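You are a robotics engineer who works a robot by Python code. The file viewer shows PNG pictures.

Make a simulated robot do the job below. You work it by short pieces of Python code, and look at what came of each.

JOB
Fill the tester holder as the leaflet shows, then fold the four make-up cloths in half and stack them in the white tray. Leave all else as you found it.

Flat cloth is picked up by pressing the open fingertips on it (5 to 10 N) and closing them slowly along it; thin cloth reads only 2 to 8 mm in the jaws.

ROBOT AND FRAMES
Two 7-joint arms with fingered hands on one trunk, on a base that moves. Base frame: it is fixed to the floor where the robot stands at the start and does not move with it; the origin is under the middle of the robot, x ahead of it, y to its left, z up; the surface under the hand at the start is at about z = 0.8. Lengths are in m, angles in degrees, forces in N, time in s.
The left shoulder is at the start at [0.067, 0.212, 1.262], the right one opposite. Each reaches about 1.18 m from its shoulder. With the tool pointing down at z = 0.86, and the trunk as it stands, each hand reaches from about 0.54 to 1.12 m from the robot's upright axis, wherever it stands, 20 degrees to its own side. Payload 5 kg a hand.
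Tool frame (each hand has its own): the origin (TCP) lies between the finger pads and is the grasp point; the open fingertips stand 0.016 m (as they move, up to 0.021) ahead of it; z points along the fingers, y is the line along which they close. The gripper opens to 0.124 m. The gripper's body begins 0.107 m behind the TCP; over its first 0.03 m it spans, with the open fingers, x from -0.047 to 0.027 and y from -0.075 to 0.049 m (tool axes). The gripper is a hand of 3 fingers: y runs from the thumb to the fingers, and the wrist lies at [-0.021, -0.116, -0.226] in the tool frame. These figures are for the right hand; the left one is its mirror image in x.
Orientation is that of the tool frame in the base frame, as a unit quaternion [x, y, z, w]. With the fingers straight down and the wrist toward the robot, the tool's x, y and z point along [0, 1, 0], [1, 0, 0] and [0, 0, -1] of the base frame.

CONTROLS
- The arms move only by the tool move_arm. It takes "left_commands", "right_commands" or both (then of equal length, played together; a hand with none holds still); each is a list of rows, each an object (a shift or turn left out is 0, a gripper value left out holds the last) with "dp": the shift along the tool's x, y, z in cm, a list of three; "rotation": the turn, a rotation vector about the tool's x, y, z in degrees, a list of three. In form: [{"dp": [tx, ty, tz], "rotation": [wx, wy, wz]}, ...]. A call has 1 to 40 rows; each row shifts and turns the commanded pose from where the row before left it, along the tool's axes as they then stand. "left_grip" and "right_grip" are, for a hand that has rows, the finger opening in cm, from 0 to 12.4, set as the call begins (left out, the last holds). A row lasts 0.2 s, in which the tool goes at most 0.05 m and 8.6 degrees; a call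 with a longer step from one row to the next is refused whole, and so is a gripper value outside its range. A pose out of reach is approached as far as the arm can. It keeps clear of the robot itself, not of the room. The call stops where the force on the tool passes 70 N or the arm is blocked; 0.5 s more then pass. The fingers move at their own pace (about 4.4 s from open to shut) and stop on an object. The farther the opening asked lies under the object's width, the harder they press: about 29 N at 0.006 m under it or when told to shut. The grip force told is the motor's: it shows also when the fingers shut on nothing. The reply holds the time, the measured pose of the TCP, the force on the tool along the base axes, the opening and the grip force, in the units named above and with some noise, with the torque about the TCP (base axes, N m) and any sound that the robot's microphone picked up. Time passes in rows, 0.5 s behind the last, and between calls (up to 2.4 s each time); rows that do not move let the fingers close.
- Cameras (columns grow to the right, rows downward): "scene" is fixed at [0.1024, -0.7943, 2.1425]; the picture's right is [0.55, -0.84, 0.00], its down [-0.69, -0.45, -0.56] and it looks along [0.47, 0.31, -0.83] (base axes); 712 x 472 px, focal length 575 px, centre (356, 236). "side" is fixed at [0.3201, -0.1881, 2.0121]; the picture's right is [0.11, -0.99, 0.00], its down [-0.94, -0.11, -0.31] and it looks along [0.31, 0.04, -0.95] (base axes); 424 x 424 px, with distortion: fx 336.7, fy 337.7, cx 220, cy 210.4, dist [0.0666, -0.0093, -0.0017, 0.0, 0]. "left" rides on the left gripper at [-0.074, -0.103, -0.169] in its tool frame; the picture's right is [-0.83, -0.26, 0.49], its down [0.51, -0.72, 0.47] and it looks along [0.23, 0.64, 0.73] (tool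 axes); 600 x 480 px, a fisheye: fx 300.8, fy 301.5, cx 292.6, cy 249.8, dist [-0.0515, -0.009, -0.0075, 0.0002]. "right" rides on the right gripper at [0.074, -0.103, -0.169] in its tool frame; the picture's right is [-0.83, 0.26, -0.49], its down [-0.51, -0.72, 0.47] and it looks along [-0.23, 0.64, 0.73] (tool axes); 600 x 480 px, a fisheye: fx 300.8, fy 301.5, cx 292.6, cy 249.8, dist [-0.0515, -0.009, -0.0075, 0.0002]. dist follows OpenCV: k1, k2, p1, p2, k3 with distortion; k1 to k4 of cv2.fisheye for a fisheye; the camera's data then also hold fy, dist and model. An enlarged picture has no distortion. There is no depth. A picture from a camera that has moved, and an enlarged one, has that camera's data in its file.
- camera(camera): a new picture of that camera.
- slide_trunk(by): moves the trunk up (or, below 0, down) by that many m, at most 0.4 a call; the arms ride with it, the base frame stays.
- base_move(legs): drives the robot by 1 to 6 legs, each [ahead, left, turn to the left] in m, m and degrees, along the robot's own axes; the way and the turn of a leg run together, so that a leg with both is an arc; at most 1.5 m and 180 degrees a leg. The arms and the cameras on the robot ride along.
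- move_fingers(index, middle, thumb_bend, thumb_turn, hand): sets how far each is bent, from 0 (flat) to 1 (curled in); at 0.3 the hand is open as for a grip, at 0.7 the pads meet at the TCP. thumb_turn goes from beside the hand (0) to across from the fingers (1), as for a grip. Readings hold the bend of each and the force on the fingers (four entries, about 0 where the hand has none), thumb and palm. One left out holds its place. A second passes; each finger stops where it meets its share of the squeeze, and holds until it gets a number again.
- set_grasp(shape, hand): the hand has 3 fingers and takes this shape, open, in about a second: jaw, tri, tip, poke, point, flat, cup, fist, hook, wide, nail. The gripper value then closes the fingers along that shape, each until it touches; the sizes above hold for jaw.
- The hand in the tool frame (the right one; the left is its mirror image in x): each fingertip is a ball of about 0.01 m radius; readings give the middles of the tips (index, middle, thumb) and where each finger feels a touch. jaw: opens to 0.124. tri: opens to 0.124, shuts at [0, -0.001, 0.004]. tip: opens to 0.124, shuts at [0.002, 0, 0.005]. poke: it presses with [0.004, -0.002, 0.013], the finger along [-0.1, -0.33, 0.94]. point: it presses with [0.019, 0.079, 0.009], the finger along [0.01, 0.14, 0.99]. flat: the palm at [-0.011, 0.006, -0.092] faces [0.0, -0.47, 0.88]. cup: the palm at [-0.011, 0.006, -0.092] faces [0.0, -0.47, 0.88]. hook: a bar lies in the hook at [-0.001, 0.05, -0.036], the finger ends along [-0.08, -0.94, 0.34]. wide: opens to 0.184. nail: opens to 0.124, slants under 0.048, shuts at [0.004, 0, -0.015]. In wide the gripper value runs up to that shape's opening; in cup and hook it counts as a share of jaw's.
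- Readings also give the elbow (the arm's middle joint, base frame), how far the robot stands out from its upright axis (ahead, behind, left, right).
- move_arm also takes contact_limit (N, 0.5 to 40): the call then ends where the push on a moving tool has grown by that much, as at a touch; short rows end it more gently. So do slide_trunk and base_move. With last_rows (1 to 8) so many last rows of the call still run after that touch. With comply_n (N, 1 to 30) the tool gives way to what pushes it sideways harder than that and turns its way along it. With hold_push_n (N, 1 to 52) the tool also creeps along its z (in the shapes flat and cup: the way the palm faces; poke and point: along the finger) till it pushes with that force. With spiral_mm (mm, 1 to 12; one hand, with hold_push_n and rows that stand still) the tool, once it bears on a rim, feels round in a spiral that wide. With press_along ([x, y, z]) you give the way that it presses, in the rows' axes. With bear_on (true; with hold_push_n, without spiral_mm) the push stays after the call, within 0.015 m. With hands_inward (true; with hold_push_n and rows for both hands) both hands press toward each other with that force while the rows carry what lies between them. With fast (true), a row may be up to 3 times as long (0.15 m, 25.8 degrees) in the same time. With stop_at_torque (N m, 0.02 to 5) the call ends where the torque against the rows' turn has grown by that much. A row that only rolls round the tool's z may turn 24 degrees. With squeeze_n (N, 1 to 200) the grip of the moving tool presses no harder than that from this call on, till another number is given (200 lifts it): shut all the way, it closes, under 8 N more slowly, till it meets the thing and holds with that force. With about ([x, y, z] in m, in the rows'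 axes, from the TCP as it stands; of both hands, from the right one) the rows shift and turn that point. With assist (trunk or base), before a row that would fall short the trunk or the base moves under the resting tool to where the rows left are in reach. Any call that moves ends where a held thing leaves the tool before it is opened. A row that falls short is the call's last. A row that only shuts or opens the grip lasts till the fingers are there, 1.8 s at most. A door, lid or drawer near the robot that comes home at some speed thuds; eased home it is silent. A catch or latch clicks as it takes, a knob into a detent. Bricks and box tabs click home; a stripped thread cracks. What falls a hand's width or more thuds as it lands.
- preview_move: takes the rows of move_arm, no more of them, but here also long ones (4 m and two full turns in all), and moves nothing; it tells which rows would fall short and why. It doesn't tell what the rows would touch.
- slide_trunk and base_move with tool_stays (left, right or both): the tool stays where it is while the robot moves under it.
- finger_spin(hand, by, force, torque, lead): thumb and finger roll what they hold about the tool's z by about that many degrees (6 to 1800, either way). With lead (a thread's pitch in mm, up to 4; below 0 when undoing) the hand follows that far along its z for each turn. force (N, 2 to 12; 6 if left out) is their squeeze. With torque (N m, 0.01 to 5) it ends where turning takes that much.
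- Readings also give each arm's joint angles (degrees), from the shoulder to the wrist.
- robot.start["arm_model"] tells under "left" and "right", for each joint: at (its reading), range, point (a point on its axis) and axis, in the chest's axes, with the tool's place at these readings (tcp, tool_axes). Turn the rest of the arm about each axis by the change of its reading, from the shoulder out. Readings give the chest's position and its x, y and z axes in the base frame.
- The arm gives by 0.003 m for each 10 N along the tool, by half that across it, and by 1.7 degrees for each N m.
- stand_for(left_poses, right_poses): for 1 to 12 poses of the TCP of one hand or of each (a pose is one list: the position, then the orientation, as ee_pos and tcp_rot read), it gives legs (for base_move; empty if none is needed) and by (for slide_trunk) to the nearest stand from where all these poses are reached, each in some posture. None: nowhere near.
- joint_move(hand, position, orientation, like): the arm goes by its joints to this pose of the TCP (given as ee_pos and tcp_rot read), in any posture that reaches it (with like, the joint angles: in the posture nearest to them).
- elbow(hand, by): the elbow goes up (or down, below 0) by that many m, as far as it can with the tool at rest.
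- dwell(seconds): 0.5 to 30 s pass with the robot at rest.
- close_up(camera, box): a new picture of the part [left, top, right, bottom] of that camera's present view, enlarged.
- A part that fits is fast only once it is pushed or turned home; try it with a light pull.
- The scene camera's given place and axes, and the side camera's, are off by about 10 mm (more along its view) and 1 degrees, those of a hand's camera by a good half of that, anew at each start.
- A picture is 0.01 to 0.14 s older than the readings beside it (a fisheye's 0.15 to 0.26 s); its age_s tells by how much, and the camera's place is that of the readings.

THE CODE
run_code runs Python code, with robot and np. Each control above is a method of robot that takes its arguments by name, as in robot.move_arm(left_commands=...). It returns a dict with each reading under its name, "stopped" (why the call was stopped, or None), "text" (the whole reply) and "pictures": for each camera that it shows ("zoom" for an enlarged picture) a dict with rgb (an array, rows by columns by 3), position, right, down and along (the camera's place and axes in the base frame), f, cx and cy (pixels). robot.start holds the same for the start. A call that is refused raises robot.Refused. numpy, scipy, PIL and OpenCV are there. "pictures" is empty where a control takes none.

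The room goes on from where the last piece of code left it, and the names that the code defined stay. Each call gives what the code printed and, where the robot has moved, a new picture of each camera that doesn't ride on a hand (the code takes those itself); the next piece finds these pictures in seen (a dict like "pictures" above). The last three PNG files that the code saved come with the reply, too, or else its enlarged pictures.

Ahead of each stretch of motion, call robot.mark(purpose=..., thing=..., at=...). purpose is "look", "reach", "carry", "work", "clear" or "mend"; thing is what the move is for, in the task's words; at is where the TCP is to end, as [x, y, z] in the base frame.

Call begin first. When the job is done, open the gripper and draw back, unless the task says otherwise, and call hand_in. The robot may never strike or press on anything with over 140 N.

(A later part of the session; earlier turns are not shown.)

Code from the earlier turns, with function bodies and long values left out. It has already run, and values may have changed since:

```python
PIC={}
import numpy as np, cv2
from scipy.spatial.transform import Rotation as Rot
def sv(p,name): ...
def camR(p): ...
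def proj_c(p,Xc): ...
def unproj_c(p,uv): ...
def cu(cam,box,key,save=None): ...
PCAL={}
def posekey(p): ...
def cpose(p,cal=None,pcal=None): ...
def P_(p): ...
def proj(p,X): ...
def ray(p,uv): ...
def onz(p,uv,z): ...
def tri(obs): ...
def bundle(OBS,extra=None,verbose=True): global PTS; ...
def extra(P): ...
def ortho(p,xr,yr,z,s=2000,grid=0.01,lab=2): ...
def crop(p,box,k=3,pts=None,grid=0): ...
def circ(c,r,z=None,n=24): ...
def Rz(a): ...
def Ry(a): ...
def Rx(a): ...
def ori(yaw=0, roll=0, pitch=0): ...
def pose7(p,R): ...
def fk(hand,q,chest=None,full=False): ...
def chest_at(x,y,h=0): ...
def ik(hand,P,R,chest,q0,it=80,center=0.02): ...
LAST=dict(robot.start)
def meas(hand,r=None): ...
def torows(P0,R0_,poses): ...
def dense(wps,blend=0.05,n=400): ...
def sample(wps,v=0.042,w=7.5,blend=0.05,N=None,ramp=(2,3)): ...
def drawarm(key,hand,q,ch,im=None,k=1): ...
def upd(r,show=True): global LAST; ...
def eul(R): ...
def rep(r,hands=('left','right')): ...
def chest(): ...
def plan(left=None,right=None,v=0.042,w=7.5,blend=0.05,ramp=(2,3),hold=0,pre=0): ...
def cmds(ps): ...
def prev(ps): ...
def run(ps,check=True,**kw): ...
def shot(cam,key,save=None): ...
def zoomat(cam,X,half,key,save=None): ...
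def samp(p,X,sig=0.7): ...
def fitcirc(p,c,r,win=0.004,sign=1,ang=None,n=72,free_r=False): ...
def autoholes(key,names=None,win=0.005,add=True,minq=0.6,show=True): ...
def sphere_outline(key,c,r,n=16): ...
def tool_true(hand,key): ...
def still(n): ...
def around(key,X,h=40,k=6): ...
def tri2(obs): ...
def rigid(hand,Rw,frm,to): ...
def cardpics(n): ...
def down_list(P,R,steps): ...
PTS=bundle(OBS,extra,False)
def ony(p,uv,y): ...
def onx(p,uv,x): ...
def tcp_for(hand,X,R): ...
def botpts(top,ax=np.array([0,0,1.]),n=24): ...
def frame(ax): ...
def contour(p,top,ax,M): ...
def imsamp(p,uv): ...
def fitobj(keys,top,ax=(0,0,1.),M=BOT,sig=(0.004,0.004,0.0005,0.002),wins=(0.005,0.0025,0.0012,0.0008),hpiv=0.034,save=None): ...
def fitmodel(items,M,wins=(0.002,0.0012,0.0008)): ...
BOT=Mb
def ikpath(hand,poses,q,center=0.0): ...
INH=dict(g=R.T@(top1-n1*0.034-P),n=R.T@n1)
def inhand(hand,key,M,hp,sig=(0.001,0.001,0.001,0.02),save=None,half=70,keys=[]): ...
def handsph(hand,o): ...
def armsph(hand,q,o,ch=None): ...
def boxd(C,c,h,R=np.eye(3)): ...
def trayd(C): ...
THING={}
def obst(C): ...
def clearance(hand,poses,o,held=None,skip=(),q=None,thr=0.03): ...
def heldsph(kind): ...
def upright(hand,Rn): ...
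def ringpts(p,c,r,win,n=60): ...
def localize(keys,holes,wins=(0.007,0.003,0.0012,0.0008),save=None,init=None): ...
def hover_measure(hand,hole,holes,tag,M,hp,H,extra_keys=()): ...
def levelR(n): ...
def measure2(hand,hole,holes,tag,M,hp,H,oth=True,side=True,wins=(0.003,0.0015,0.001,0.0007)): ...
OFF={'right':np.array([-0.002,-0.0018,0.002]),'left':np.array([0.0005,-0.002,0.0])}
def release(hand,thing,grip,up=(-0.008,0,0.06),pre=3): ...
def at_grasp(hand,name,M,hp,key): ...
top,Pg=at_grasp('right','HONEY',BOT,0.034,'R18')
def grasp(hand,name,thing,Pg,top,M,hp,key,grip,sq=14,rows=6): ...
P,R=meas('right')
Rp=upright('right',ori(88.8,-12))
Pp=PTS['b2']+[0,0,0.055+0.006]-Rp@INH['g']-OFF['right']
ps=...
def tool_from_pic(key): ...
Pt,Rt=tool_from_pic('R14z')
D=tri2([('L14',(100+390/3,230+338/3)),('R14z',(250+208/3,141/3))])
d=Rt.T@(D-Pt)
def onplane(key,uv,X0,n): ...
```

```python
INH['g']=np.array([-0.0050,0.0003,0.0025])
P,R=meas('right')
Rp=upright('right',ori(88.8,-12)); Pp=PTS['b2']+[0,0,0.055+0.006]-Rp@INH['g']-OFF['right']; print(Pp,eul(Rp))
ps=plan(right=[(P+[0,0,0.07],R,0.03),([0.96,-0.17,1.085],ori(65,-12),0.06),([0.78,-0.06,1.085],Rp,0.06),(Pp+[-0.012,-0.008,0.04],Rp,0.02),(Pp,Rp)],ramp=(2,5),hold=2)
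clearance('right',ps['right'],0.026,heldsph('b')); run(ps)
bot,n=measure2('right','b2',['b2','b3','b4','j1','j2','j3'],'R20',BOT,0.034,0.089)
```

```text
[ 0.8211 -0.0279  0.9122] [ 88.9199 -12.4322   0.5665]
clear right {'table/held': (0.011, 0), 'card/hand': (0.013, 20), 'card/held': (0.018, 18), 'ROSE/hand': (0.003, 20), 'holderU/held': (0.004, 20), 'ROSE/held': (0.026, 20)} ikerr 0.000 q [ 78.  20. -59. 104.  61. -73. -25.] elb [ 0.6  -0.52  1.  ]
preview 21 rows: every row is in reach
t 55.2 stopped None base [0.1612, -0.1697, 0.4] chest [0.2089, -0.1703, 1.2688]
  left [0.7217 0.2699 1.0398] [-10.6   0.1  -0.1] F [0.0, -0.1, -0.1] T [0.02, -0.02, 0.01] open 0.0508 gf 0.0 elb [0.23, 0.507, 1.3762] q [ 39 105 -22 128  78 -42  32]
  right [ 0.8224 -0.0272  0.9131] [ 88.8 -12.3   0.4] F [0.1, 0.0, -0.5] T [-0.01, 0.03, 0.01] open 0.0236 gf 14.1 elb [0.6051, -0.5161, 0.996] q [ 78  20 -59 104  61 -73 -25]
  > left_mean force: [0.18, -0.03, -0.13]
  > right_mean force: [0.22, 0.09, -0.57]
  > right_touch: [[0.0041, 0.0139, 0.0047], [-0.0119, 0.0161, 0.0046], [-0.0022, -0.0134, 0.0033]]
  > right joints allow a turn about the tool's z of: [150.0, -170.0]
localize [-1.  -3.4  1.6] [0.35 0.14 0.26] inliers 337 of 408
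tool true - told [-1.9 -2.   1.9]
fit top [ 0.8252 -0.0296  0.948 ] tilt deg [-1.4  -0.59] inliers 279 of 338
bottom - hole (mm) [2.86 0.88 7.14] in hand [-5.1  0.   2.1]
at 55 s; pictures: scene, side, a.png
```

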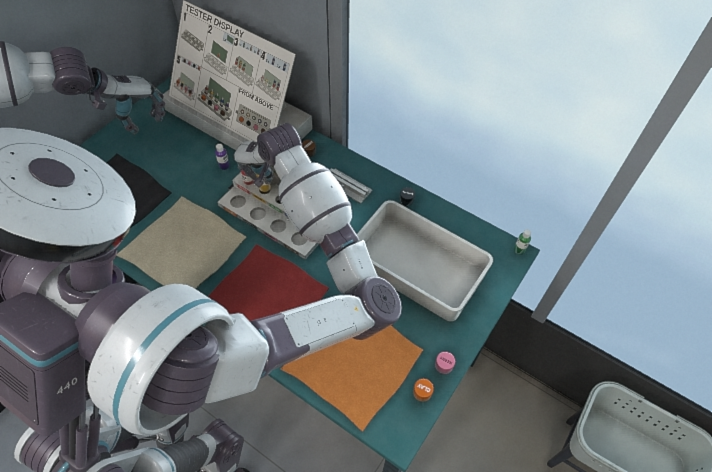

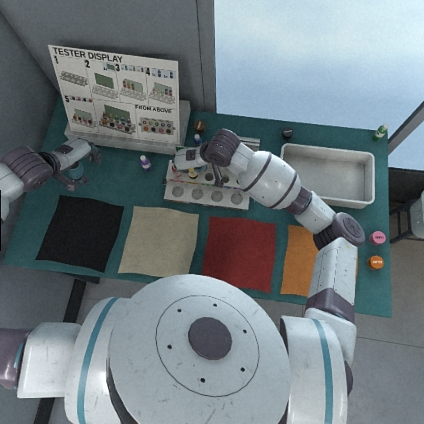

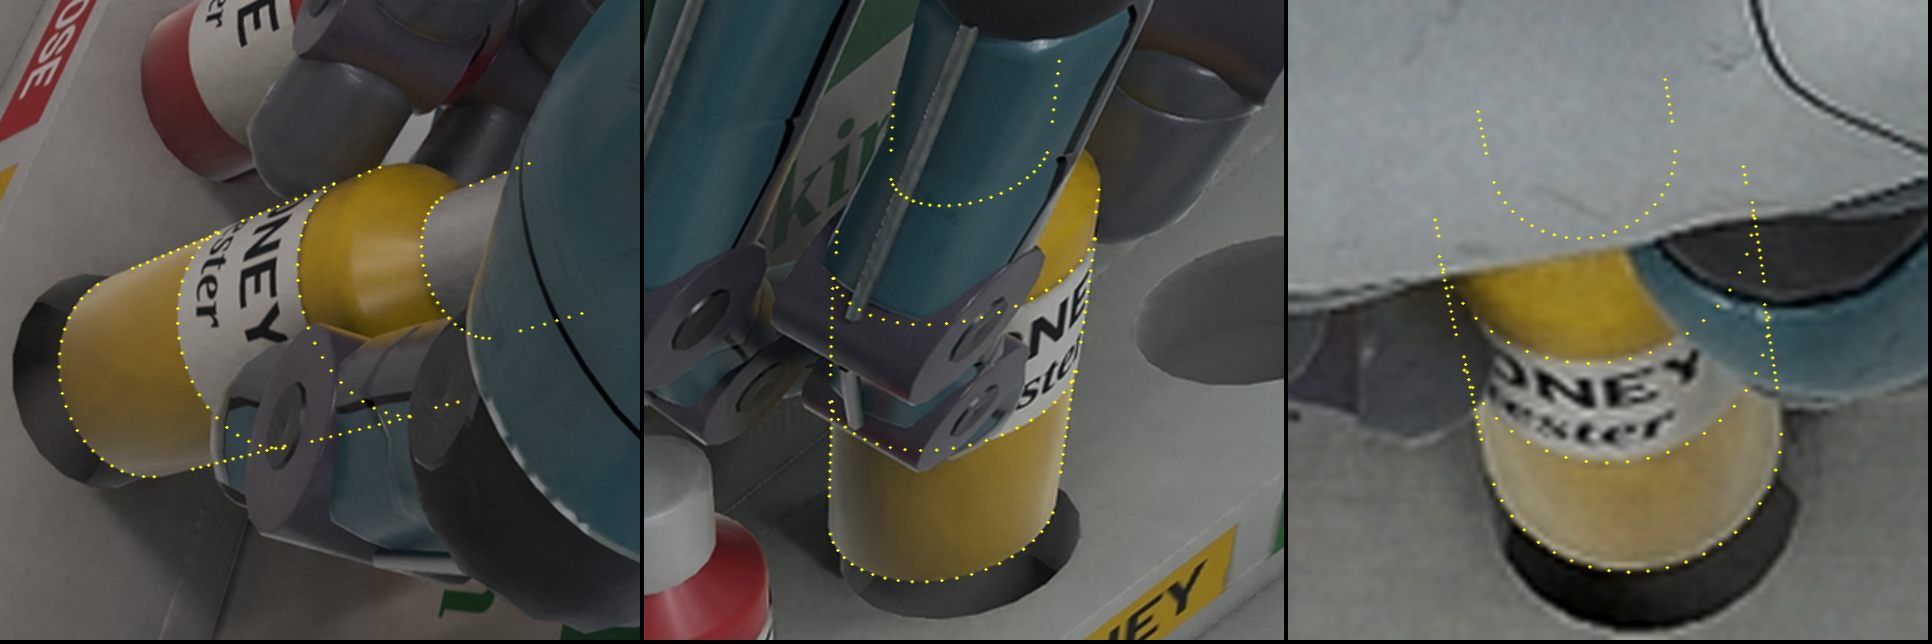

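```python
def insert(hand,hole,bot,n,depth,limit=4):
    P,R=meas(hand); h=bot[2]-PTS[hole][2]
    Pn,Rn=rigid(hand,levelR(n),bot,PTS[hole]+[0,0,h])
    a=max(h-0.0025,0.0)
    steps=[a*0.3,a*0.35,a*0.35,0.001,0.001,0.0015,0.002]; rest=depth-0.003-0.004
    k=int(np.ceil(rest/0.004)); steps+=[rest/k]*k+[0.002]*7
    r=run({hand:down_list(Pn,Rn,steps)},check=False,contact_limit=limit)
    d=(meas(hand)[0]-P); dd=-d[2]-h; print('cmd xy',((Pn-P)[:2]*1000).round(1),'went',(d*1000).round(1),'depth in hole %.1f mm'%(dd*1000)); return dd
dd=insert('right','b2',bot,n,0.018)
zoomat('left',PTS['b2']+[0,0,0.03],40,'L21','b.png'); zoomat('right',PTS['b2']+[0,0,0.03],80,'R21','a.png');
```

```text
t 58.6 stopped stopped in row 14 (right hand): the force on the tool changed by as much as was asked; the commanded pose now lies on the row's line, as far along as the tool got base [0.1612, -0.1697, 0.4] chest [0.2088, -0.1706, 1.2687]
  left [0.7216 0.2696 1.0398] [-10.6   0.1   0.1] F [0.0, -0.1, 0.1] T [0.02, 0.0, 0.01] open 0.0508 gf 0.0 elb [0.23, 0.507, 1.3762] q [ 39 105 -22 128  78 -42  32]
  right [ 0.8203 -0.0287  0.8889] [ 88.7 -11.    0.6] F [0.4, -1.0, 1.0] T [0.14, 0.03, -0.01] open 0.0236 gf 14.4 elb [0.5981, -0.5171, 0.9861] q [ 76  20 -59 102  61 -72 -26]
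  > right_touch: [[0.0047, 0.0144, 0.0046], [-0.0133, 0.0166, 0.004], [-0.0017, -0.0142, 0.0031]]
  > right joints allow a turn about the tool's z of: [150.0, -170.0]
  > stopped in row 14 (right hand): the force on the tool changed by as much as was asked; the commanded pose now lies on the row's line, as far along as the tool got
cmd xy [-1.5 -0.3] went [ -2.1  -1.5 -24.2] depth in hole 17.1 mm
at 59 s; pictures: scene, side, b.png, a.png
```

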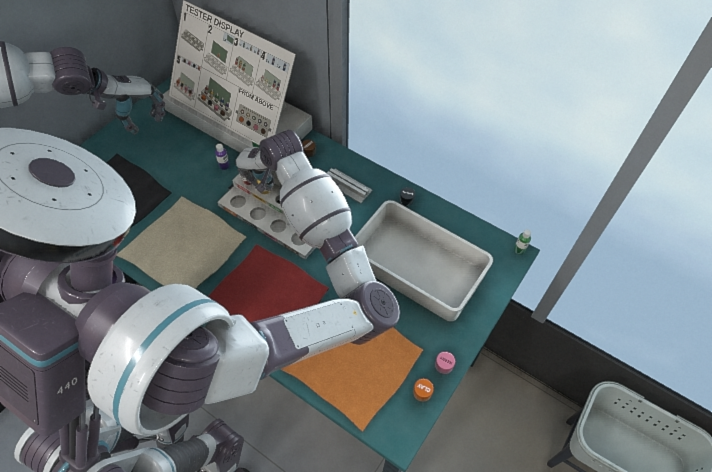

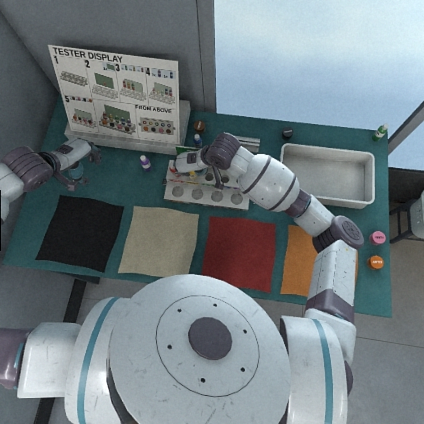

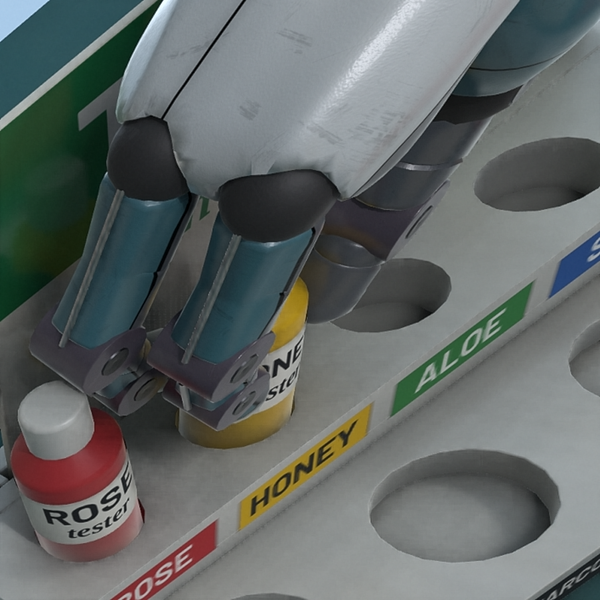

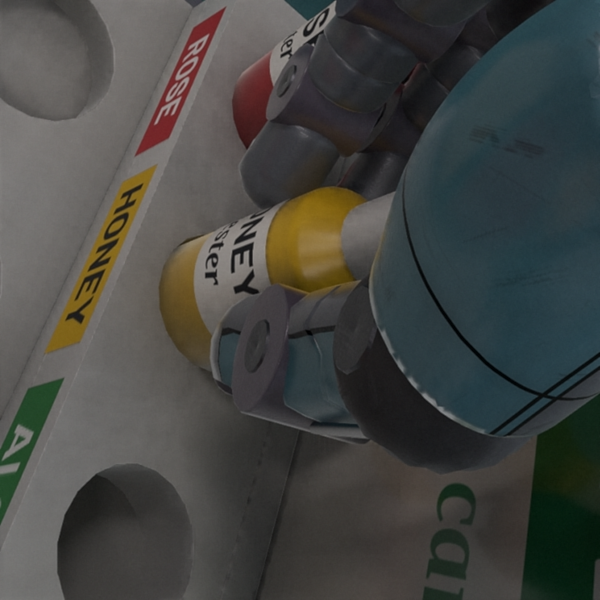

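```python
THING['HONEY']=(PTS['b2']+[0,0,0.071],0.016)
release('right',"HONEY tester bottle",3.3,up=(-0.010,-0.003,0.06))
GD=0.032
Rg=ori(5,-12); Pg=tcp_for('right',PTS['ALOE']-[0,0,GD]-OFF['right'],Rg)
robot.mark(purpose="reach",thing="ALOE tester bottle",at=Pg.tolist())
ps=plan(right=[([0.79,-0.10,1.0],ori(80,-12),0.05),([0.83,-0.31,1.03],ori(55,-12),0.08),(Pg+[0,0,0.11],Rg,0.05),(Pg,Rg)],ramp=(1,4),hold=1)
clearance('right',ps['right'],0.05,skip=['ALOE']); prev(ps)
```

```text
t 61.4 stopped None base [0.1612, -0.1697, 0.4] chest [0.209, -0.1704, 1.2688]
  left [0.7218 0.2698 1.0398] [-10.6   0.1   0.1] F [0.0, 0.1, 0.1] T [-0.02, 0.01, -0.01] open 0.0508 gf 0.2 elb [0.23, 0.507, 1.3762] q [ 39 105 -22 128  78 -42  32]
  right [ 0.8108 -0.0304  0.9486] [ 88.7 -10.9   1. ] F [0.1, 0.0, -0.2] T [0.02, 0.01, 0.0] open 0.0342 gf 0.1 elb [0.615, -0.515, 1.0101] q [ 80  20 -57 106  63 -77 -22]
  > right joints allow a turn about the tool's z of: [100.0, -170.0]
clear right {'card/hand': (0.021, 5), 'HONEY/hand': (0.023, 0)} ikerr 0.000 q [ 76.  46. -38.  65.  46. -59.  -1.] elb [ 0.52 -0.71  1.06]
preview 25 rows: every row is in reach
at 61 s; pictures: scene, side
```

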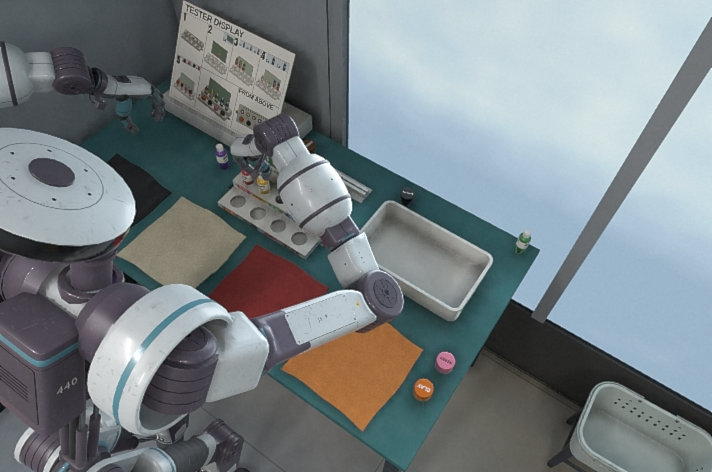

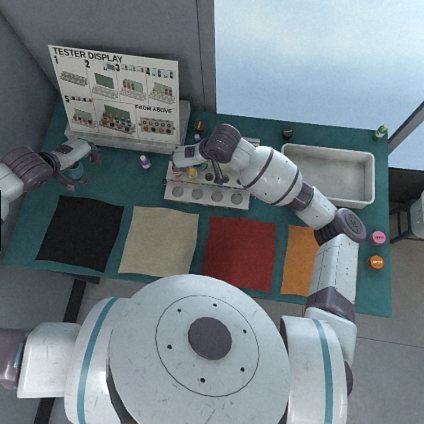

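```python
run(ps,check=False,right_grip=5.2)
G={'right':np.array([-0.0045,0.0012,0.004]),'left':np.array([0.0045,0.0012,0.004])}
top,Pg=at_grasp('right','ALOE',BOT,0.034,'R22'); print(top-PTS['ALOE'])
zoomat('scene',PTS['b2']+[0,0,0.03],50,'S22','b.png');
```

```text
t 66.6 stopped None base [0.1612, -0.1697, 0.4] chest [0.2089, -0.1704, 1.2686]
  left [0.7217 0.2698 1.04  ] [-10.6   0.1  -0.1] F [0.1, -0.1, -0.1] T [0.01, 0.0, 0.01] open 0.0508 gf 0.1 elb [0.23, 0.507, 1.3762] q [ 39 105 -22 128  78 -42  32]
  right [ 1.0772 -0.7133  0.8634] [  5.  -12.    0.2] F [0.9, 0.4, 0.6] T [-0.19, 0.18, -0.04] open 0.0517 gf 0.1 elb [0.5181, -0.7059, 1.0581] q [ 76  45 -37  65  45 -60  -2]
  > right joints allow a turn about the tool's z of: [120.0, -60.0]
fit top [ 1.0809 -0.7235  0.8919] tilt deg [-0.02  0.04] inliers 124 of 131
shift needed [ 2.  -5.1 -2.5]
[ 0.0034 -0.0034 -0.0032]
at 67 s; pictures: scene, side, a.png, b.png
```

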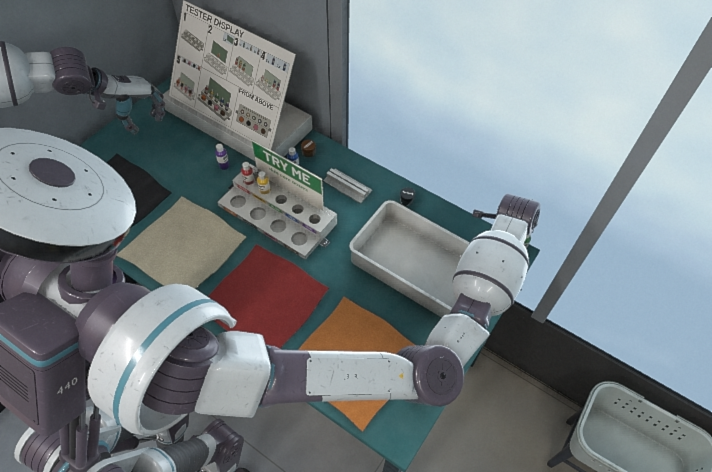

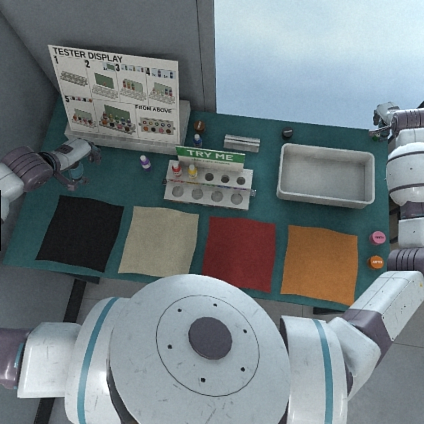

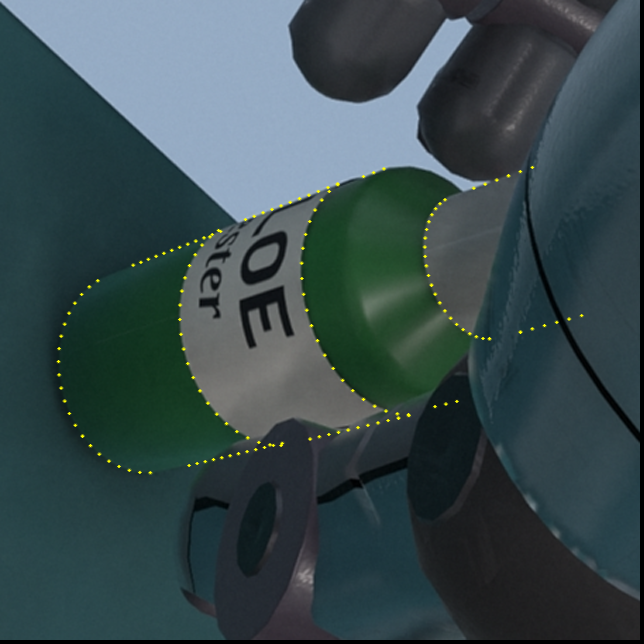

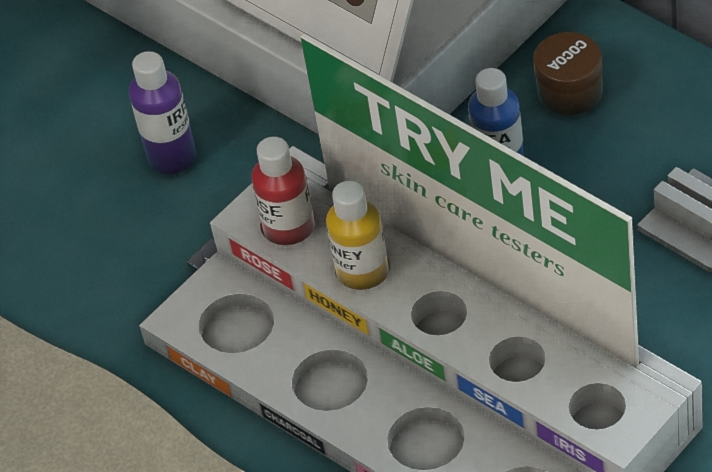

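```python
def unbias(hand,X,key,k=0.011):
    pos,_=cpose(PIC[key]); return X-(X-pos)*k
P,R=meas('right'); top=unbias('right',top,'R22'); Pg=tcp_for('right',top-[0,0,0.034],R); Pg[2]=P[2]; print(Pg-P)
grasp('right','ALOE',"ALOE tester bottle",Pg,top,BOT,0.034,'R23',1.5)
assert 0.022<LAST['right_opening']<0.03
def fixinh(hand):
    c=np.array([0.074*(1 if hand=='right' else -1),-0.103,-0.169]); INH['g']=INH['g']-(INH['g']-c)*0.011
fixinh('right')
P,R=meas('right')
Rp=upright('right',ori(88.8,-12)); Pp=PTS['b3']+[-0.001,-0.0005,0.055+0.006]-Rp@INH['g']-OFF['right']; print(Pp,eul(Rp))
robot.mark(purpose="carry",thing="ALOE tester bottle",at=(Pp-[0,0,0.024]).tolist())
ps=plan(right=[(P+[0,0,0.135],R,0.05),([0.82,-0.33,1.0],ori(60,-12),0.08),([0.785,-0.14,0.985],Rp,0.05),(Pp+[-0.012,-0.008,0.03],Rp,0.02),(Pp,Rp)],ramp=(2,5),hold=2)
clearance('right',ps['right'],0.026,heldsph('b')); prev(ps)
```

```text
[ 0.0007 -0.0039  0.    ]
t 68.1 stopped None base [0.1612, -0.1697, 0.4] chest [0.2088, -0.1703, 1.2686]
  left [0.7216 0.2698 1.0399] [-10.6   0.1  -0.1] F [0.0, 0.0, -0.2] T [-0.01, -0.02, 0.01] open 0.0508 gf 0.0 elb [0.23, 0.507, 1.3762] q [ 39 105 -22 128  78 -42  32]
  right [ 1.0782 -0.7166  0.8632] [  5.  -12.    0.2] F [0.7, 0.8, 0.5] T [-0.23, 0.13, -0.07] open 0.0223 gf 10.1 elb [0.5189, -0.705, 1.058] q [ 76  45 -37  64  46 -60  -2]
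  > left_mean force: [-0.01, -0.03, -0.12]
  > right_mean force: [0.93, 0.67, 0.79]
  > right_touch: [[0.0037, 0.013, 0.005], [-0.0138, 0.0163, 0.0052], [-0.0023, -0.0128, 0.0042]]
  > right joints allow a turn about the tool's z of: [120.0, -60.0]
[5.0, 6.1, 0.0, 0.0, 9.4, 0.0]
fit top [ 1.0799 -0.7256  0.8939] tilt deg [-1.48 -0.08] inliers 102 of 117
in hand [-8.2597  1.785   5.1204] [-0.2072 -0.0293 -0.9779]
[ 0.8164 -0.0883  0.9124] [ 89.1567 -11.9599   1.7183]
clear right {'table/held': (0.014, 0), 'card/hand': (0.016, 26), 'card/held': (0.019, 24), 'HONEY/hand': (0.002, 24), 'holderU/held': (0.004, 26), 'HONEY/held': (0.026, 24)} ikerr 0.000 q [ 76.  26. -56. 108.  64. -75. -28.] elb [ 0.58 -0.56  0.99]
preview 27 rows: every row is in reach
at 68 s; pictures: scene, side, c.png
```

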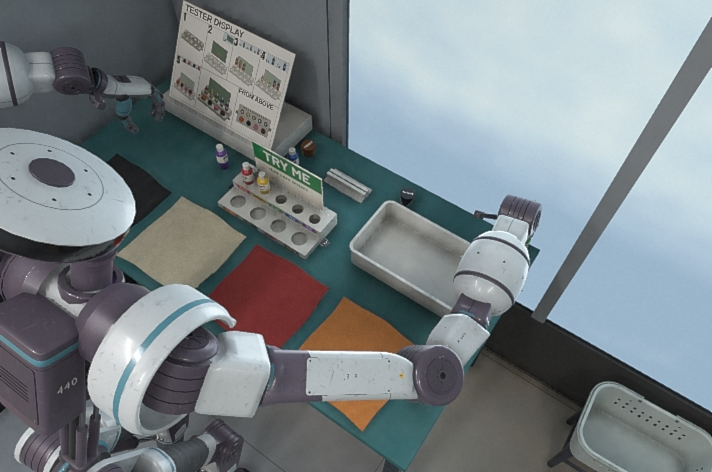

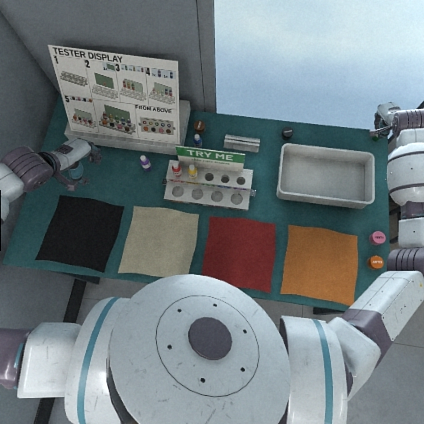

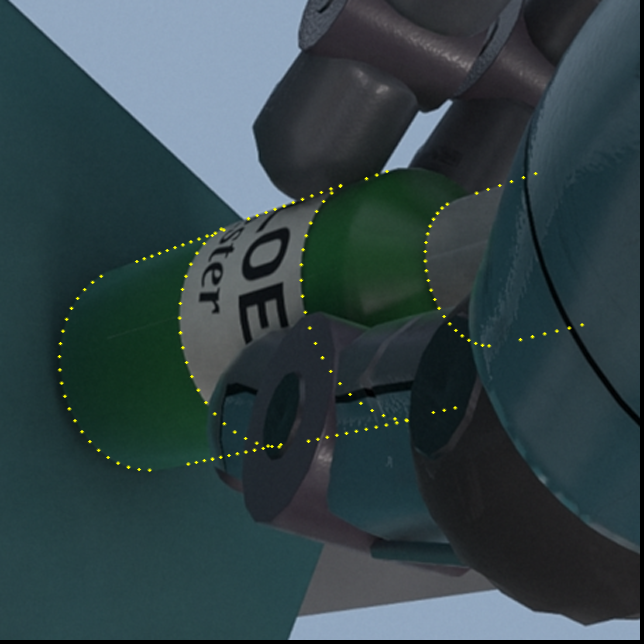

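```python
run(ps,check=False)
bot,n=measure2('right','b3',['b3','b4','b5','j2','j3','j4'],'R24',BOT,0.034,0.089,wins=(0.004,0.002,0.001,0.0007))
```

```text
t 73.7 stopped None base [0.1612, -0.1697, 0.4] chest [0.2088, -0.1704, 1.2689]
  left [0.7217 0.2699 1.0398] [-10.6   0.1  -0.1] F [0.3, 0.1, -0.1] T [-0.02, 0.03, -0.02] open 0.0508 gf 0.1 elb [0.23, 0.507, 1.3762] q [ 39 105 -22 128  78 -42  32]
  right [ 0.8156 -0.0885  0.9127] [ 89.3 -12.1   1.4] F [-0.1, 0.0, -0.6] T [0.01, -0.01, -0.01] open 0.0228 gf 14.5 elb [0.582, -0.5629, 0.9931] q [ 76  26 -55 108  64 -75 -28]
  > left_mean force: [0.06, -0.03, -0.13]
  > right_mean force: [0.13, 0.15, -0.79]
  > right_touch: [[0.0031, 0.0129, 0.0056], [-0.0143, 0.0163, 0.0054], [-0.0034, -0.0144, 0.0026]]
  > right joints allow a turn about the tool's z of: [150.0, -170.0]
localize [ 0.1 -2.9  1.9] [0.32 0.2  0.25] inliers 332 of 418
tool true - told [-0.8 -1.5  2. ]
fit top [ 0.822  -0.0908  0.9458] tilt deg [-1.27 -0.29] inliers 267 of 339
bottom - hole (mm) [ 0.71 -1.24  5.03] in hand [-7.2 -0.5  4.6]
at 74 s; pictures: scene, side, a.png
```

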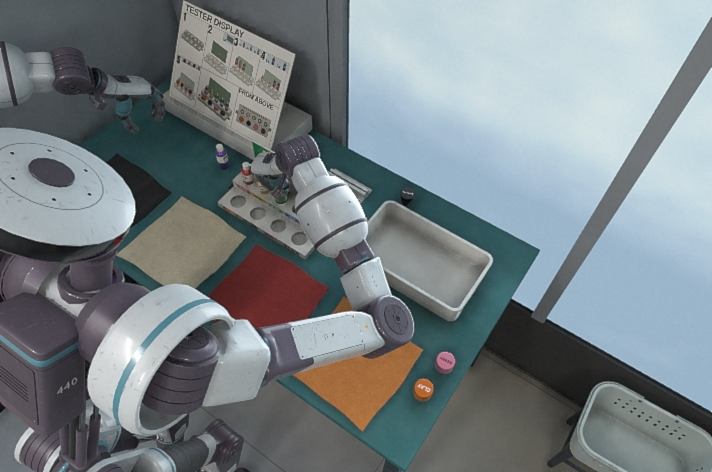

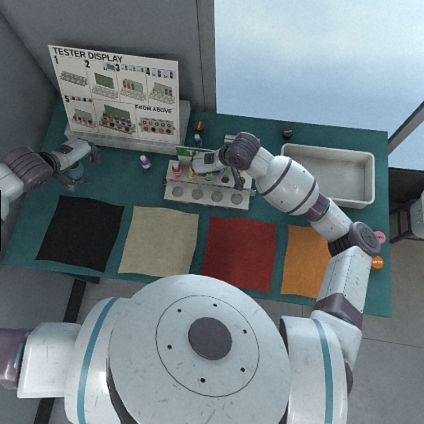

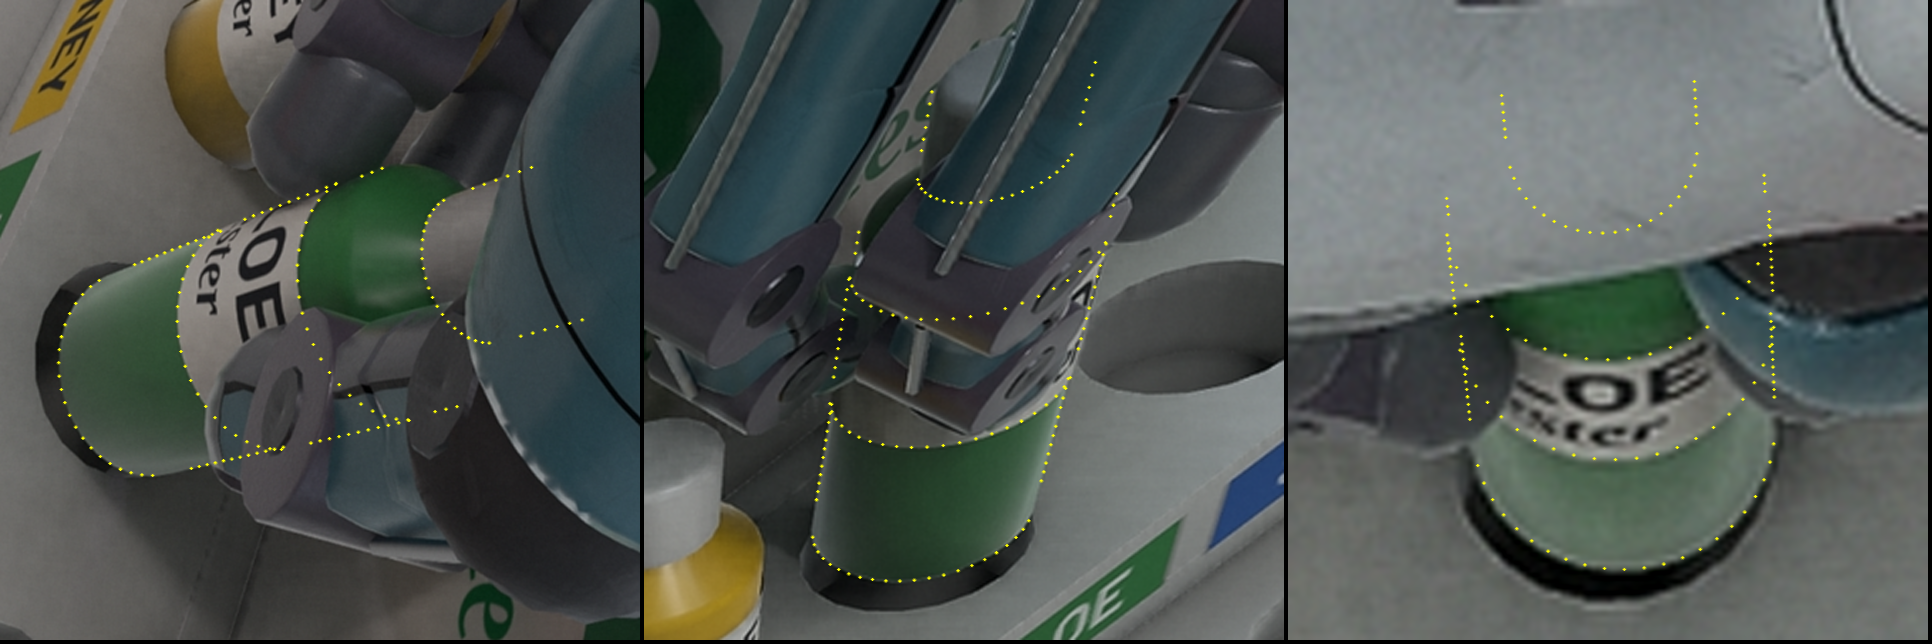

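```python
dd=insert('right','b3',bot,n,0.018)
zoomat('left',PTS['b3']+[0,0,0.03],40,'L25','b.png'); zoomat('right',PTS['b3']+[0,0,0.03],80,'R25','a.png');
```

```text
t 77.0 stopped stopped in row 14 (right hand): the force on the tool changed by as much as was asked; the commanded pose now lies on the row's line, as far along as the tool got base [0.1612, -0.1697, 0.4] chest [0.2088, -0.1706, 1.2688]
  left [0.7216 0.2697 1.0398] [-10.6   0.1   0.1] F [0.0, 0.0, -0.2] T [0.0, -0.01, 0.01] open 0.0508 gf 0.0 elb [0.23, 0.507, 1.3762] q [ 39 105 -22 128  78 -42  32]
  right [ 0.8161 -0.088   0.8912] [ 89.4 -11.    1.8] F [0.0, -1.0, 1.4] T [0.15, 0.0, 0.0] open 0.0219 gf 13.5 elb [0.5779, -0.5599, 0.9849] q [ 75  26 -56 106  63 -74 -29]
  > right_touch: [[0.0026, 0.0133, 0.0057], [-0.0125, 0.0158, 0.0044], [-0.0019, -0.0136, 0.0047]]
  > right joints allow a turn about the tool's z of: [150.0, -170.0]
  > stopped in row 14 (right hand): the force on the tool changed by as much as was asked; the commanded pose now lies on the row's line, as far along as the tool got
cmd xy [0.5 1.5] went [  0.5   0.5 -21.5] depth in hole 16.5 mm
at 77 s; pictures: scene, side, b.png, a.png
```

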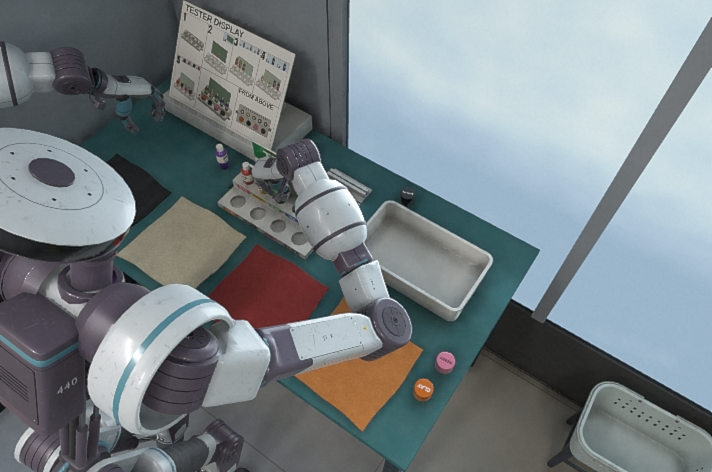

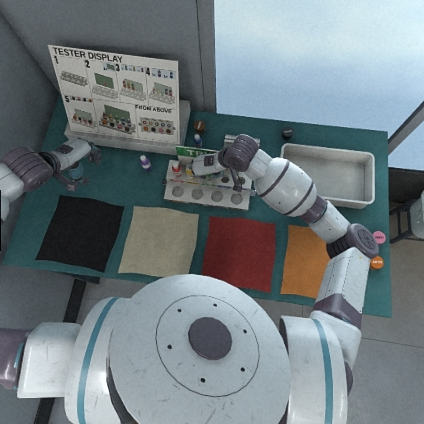

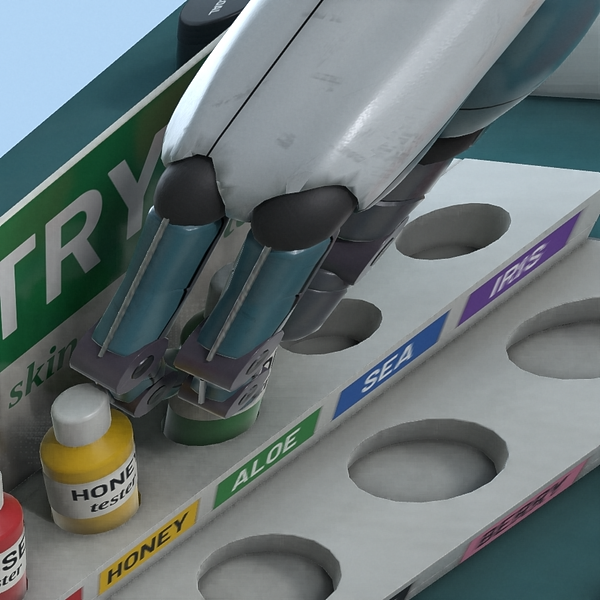

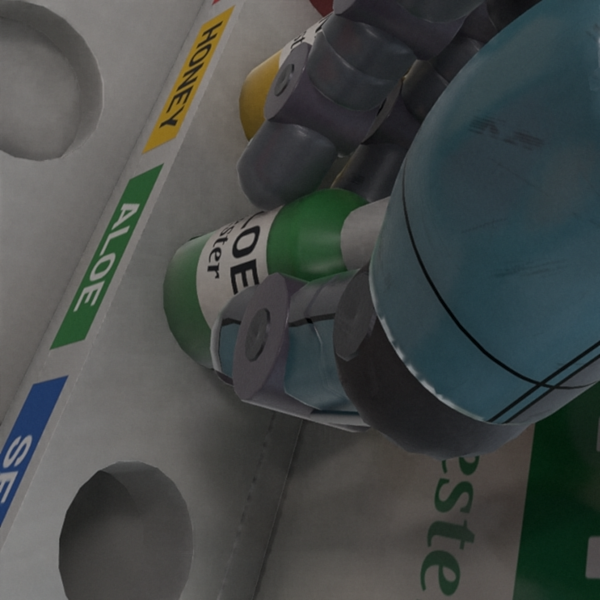

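```python
THING['ALOE']=(PTS['b3']+[0,0,0.071],0.016)
def seaplan(yaw,roll=-12):
    Rg=ori(yaw,roll); Pg=tcp_for('right',PTS['SEA']-[0,0,GD]-OFF['right'],Rg)
    return Pg,Rg,plan(right=[([0.81,-0.09,0.95],ori(88,-11),0.02),([0.80,-0.09,1.04],ori(75,roll),0.04),([0.935,-0.05,1.04],Rg,0.04),(Pg+[0,-0.003,0.07],Rg,0.02),(Pg,Rg)],ramp=(1,4),hold=1)
for yaw in (0,15,30,45,60,75):
    Pg,Rg,ps=seaplan(yaw); print(yaw); clearance('right',ps['right'][4:],0.048,skip=['SEA','ALOE','HONEY'],thr=0.035)
print('IRIS')
for yaw in (30,45,60,88):
    Rg=ori(yaw,-12); Pg=tcp_for('right',PTS['IRIS']-[0,0,GD]-OFF['right'],Rg)
    ps=plan(right=[([0.80,-0.09,0.98],ori(88,-11),0.02),([0.79,0.08,1.0],Rg,0.04),(Pg+[0,0,0.09],Rg,0.03),(Pg,Rg)],ramp=(1,4),hold=1); print(yaw); clearance('right',ps['right'][4:],0.05,skip=['IRIS','ALOE','HONEY'],thr=0.05); prev(ps)
```

```text
0
clear right {'card/hand': (0.008, 15), 'leaf/hand': (0.011, 15), 'block/hand': (0.024, 15), 'COCOA/hand': (0.02, 15), 'card/fore': (0.034, 16)} ikerr 0.000 q [ 81.   3. -64.  80.  13. -95.  54.] elb [ 0.63 -0.37  1.  ]
15
clear right {'card/hand': (0.007, 14), 'leaf/hand': (0.008, 13), 'block/hand': (0.016, 14), 'COCOA/hand': (0.021, 13), 'card/cam': (0.028, 13)} ikerr 0.000 q [ 80.   7. -63.  84.  17. -87.  42.] elb [ 0.63 -0.4   1.  ]
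30
clear right {'card/hand': (0.008, 11), 'leaf/hand': (0.001, 9), 'block/hand': (0.009, 12), 'COCOA/hand': (0.021, 11), 'card/cam': (0.032, 11), 'card/fore': (0.033, 12)} ikerr 0.000 q [ 80.  10. -62.  87.  24. -79.  28.] elb [ 0.62 -0.43  0.99]
45
clear right {'leaf/hand': (-0.004, 8), 'card/hand': (0.013, 9), 'block/hand': (0.004, 9), 'card/fore': (0.027, 10), 'COCOA/hand': (0.025, 10)} ikerr 0.000 q [ 79.  12. -60.  87.  32. -72.  12.] elb [ 0.62 -0.45  0.99]
60
clear right {'leaf/hand': (-0.004, 10), 'card/hand': (0.022, 10), 'block/hand': (0.002, 9), 'card/fore': (0.019, 10), 'COCOA/hand': (0.031, 10), 'card/cam': (0.034, 10)} ikerr 0.000 q [ 79.  13. -58.  85.  43. -68.  -6.] elb [ 0.62 -0.46  0.99]
75
clear right {'leaf/hand': (-0.003, 10), 'block/hand': (0.003, 10), 'card/fore': (0.013, 10), 'card/cam': (0.022, 10), 'card/hand': (0.033, 9)} ikerr 0.000 q [ 79.  13. -57.  82.  55. -66. -26.] elb [ 0.62 -0.46  1.  ]
IRIS
30
clear right {'card/hand': (0.022, 3), 'ROSE/hand': (0.049, 1), 'otherarm/cam': (0.037, 8), 'block/hand': (0.017, 13), 'leaf/hand': (0.032, 13), 'table/hand': (0.041, 13)} ikerr 0.000 q [ 79.  -7. -69.  82.  15. -86.  39.] elb [ 0.61 -0.29  0.99]
preview 18 rows: every row is in reach
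45
clear right {'card/hand': (0.026, 1), 'ROSE/hand': (0.05, 0), 'block/hand': (0.021, 11), 'leaf/hand': (0.037, 11), 'table/hand': (0.041, 11)} ikerr 0.000 q [ 79.  -4. -68.  84.  22. -79.  25.] elb [ 0.62 -0.31  0.99]
preview 16 rows: every row is in reach
60
clear right {'card/hand': (0.031, 0), 'block/hand': (0.026, 10), 'leaf/hand': (0.044, 10), 'table/hand': (0.041, 10), 'holderU/hand': (0.048, 9)} ikerr 0.000 q [ 79.  -2. -67.  85.  31. -72.   9.] elb [ 0.62 -0.33  0.99]
preview 15 rows: every row is in reach
88
clear right {'card/hand': (0.039, 0), 'block/hand': (0.04, 8), 'holderU/hand': (0.04, 9), 'table/hand': (0.041, 10), 'ROSE/hand': (0.048, 10), 'card/fore': (0.048, 9), 'card/wrist': (0.049, 9)} ikerr 0.000 q [ 80.  -0. -64.  81.  53. -67. -25.] elb [ 0.63 -0.35  1.  ]
preview 15 rows: every row is in reach
at 77 s; pictures: scene, side
```

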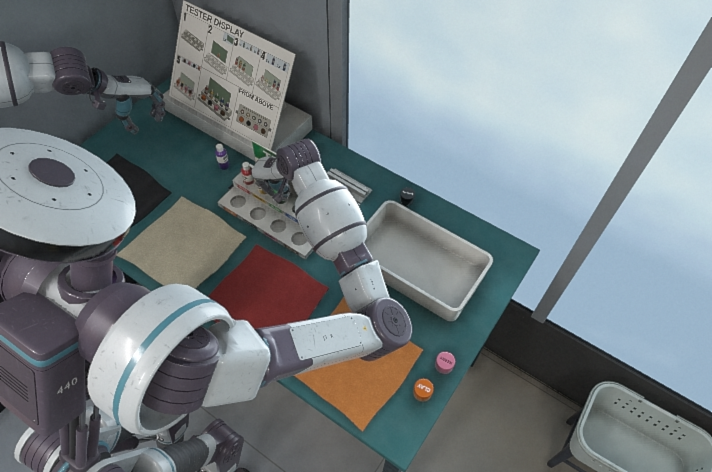

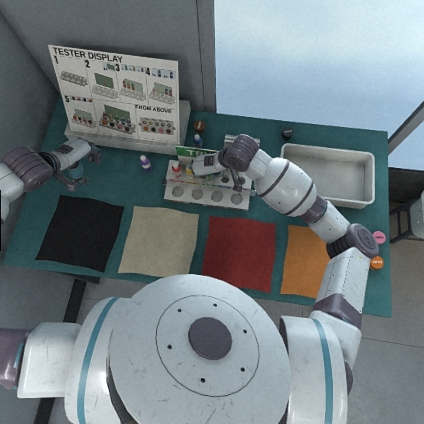

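```python
release('right',"ALOE tester bottle",3.3,up=(-0.010,-0.003,0.06))
Rg=ori(-8,-10,1.5); Pg=tcp_for('right',PTS['SEA']-[0,0,0.031]-OFF['right'],Rg); print(Pg)
ps=plan(right=[([0.795,-0.095,1.045],ori(70,-10),0.04),([0.93,-0.06,1.045],ori(5,-10),0.04),(Pg+[0,-0.008,0.10],Rg,0.03),(Pg+[0,-0.002,0.04],Rg,0.02),(Pg,Rg)],ramp=(1,4),hold=1,w=8.3)
clearance('right',ps['right'],0.048,skip=['SEA']); prev(ps)
```

```text
t 79.7 stopped None base [0.1612, -0.1697, 0.4] chest [0.2088, -0.1702, 1.2688]
  left [0.7217 0.2699 1.0396] [-10.6   0.1   0.1] F [0.1, 0.1, -0.2] T [-0.02, 0.0, -0.01] open 0.0508 gf 0.1 elb [0.23, 0.507, 1.3762] q [ 39 105 -22 128  78 -42  32]
  right [ 0.8057 -0.0908  0.9505] [ 89.3 -10.7   1.9] F [-0.3, -0.1, 0.0] T [0.03, -0.03, 0.0] open 0.034 gf 0.0 elb [0.5941, -0.561, 1.0078] q [ 78  26 -54 110  66 -79 -25]
  > right joints allow a turn about the tool's z of: [100.0, -170.0]
[ 0.963  -0.0203  0.8652]
clear right {'card/hand': (0.015, 17), 'leaf/hand': (0.017, 16), 'COCOA/hand': (0.019, 17), 'block/hand': (0.027, 17)} ikerr 0.000 q [ 82.   2. -63.  78.  14. -98.  61.] elb [ 0.64 -0.36  1.01]
preview 18 rows: every row is in reach
at 80 s; pictures: scene, side
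```

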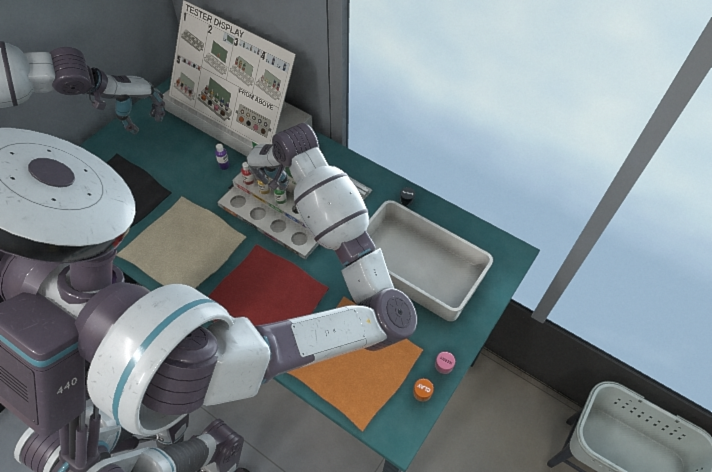

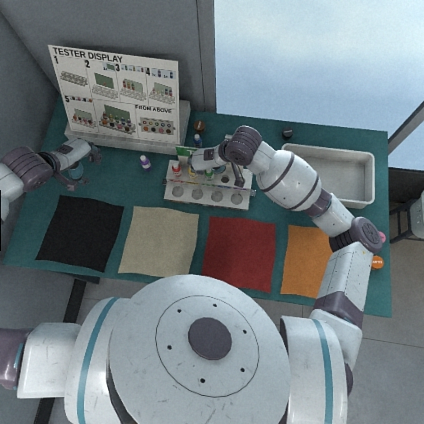

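```python
Pg=tcp_for('right',PTS['SEA']-[0,0,0.031]-np.array([-0.0024,0.002,0.0015]),Rg)
robot.mark(purpose="reach",thing="SEA tester bottle",at=Pg.tolist())
ps=plan(right=[([0.795,-0.095,1.045],ori(70,-10),0.04),([0.93,-0.06,1.045],ori(5,-10),0.04),(Pg+[0,-0.008,0.10],Rg,0.03),(Pg+[0,0,0.03],Rg)],ramp=(1,4),hold=1,w=8.3)
clearance('right',ps['right'],0.048,skip=['SEA']); run(ps,right_grip=4.8)
zoomat('right',PTS['SEA']-[0,0,0.04],70,'R26')
t,_=fitobj('R26',PTS['SEA']+[0.002,-0.002,-0.0015],M=BOT,sig=(0.004,0.004,0.001,0.002),wins=(0.007,0.004,0.002,0.0012,0.0008),save='a.png'); print(t-PTS['SEA'])
zoomat('left',PTS['SEA']+[-0.02,0,0.08],80,'L26','b.png'); zoomat('scene',PTS['SEA']+[-0.02,0,0.08],50,'S26','c.png');
```

```text
clear right {'card/hand': (0.025, 1), 'leaf/hand': (0.023, 17)} ikerr 0.000 q [  83.    2.  -62.   80.   15. -101.   60.] elb [ 0.64 -0.36  1.02]
preview 18 rows: every row is in reach
t 83.7 stopped None base [0.1612, -0.1697, 0.4] chest [0.2088, -0.1704, 1.2688]
  left [0.7216 0.2699 1.0399] [-10.6   0.1  -0.1] F [0.1, 0.0, 0.0] T [0.01, 0.02, 0.0] open 0.0508 gf 0.1 elb [0.23, 0.507, 1.3762] q [ 39 105 -22 128  78 -42  32]
  right [ 0.9642 -0.0238  0.8963] [ -8.1 -10.    1.4] F [1.2, 0.4, 0.8] T [-0.21, 0.24, -0.06] open 0.0478 gf 0.0 elb [0.67, -0.388, 1.074] q [ 91   5 -73  79  26 -97  68]
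  > right joints allow a turn about the tool's z of: [90.0, -140.0]
fit top [ 0.9672 -0.0242  0.8944] tilt deg [ 0.06 -0.04] inliers 141 of 151
[ 0.0058  0.0031 -0.0006]
at 84 s; pictures: scene, side, a.png, b.png, c.png
```

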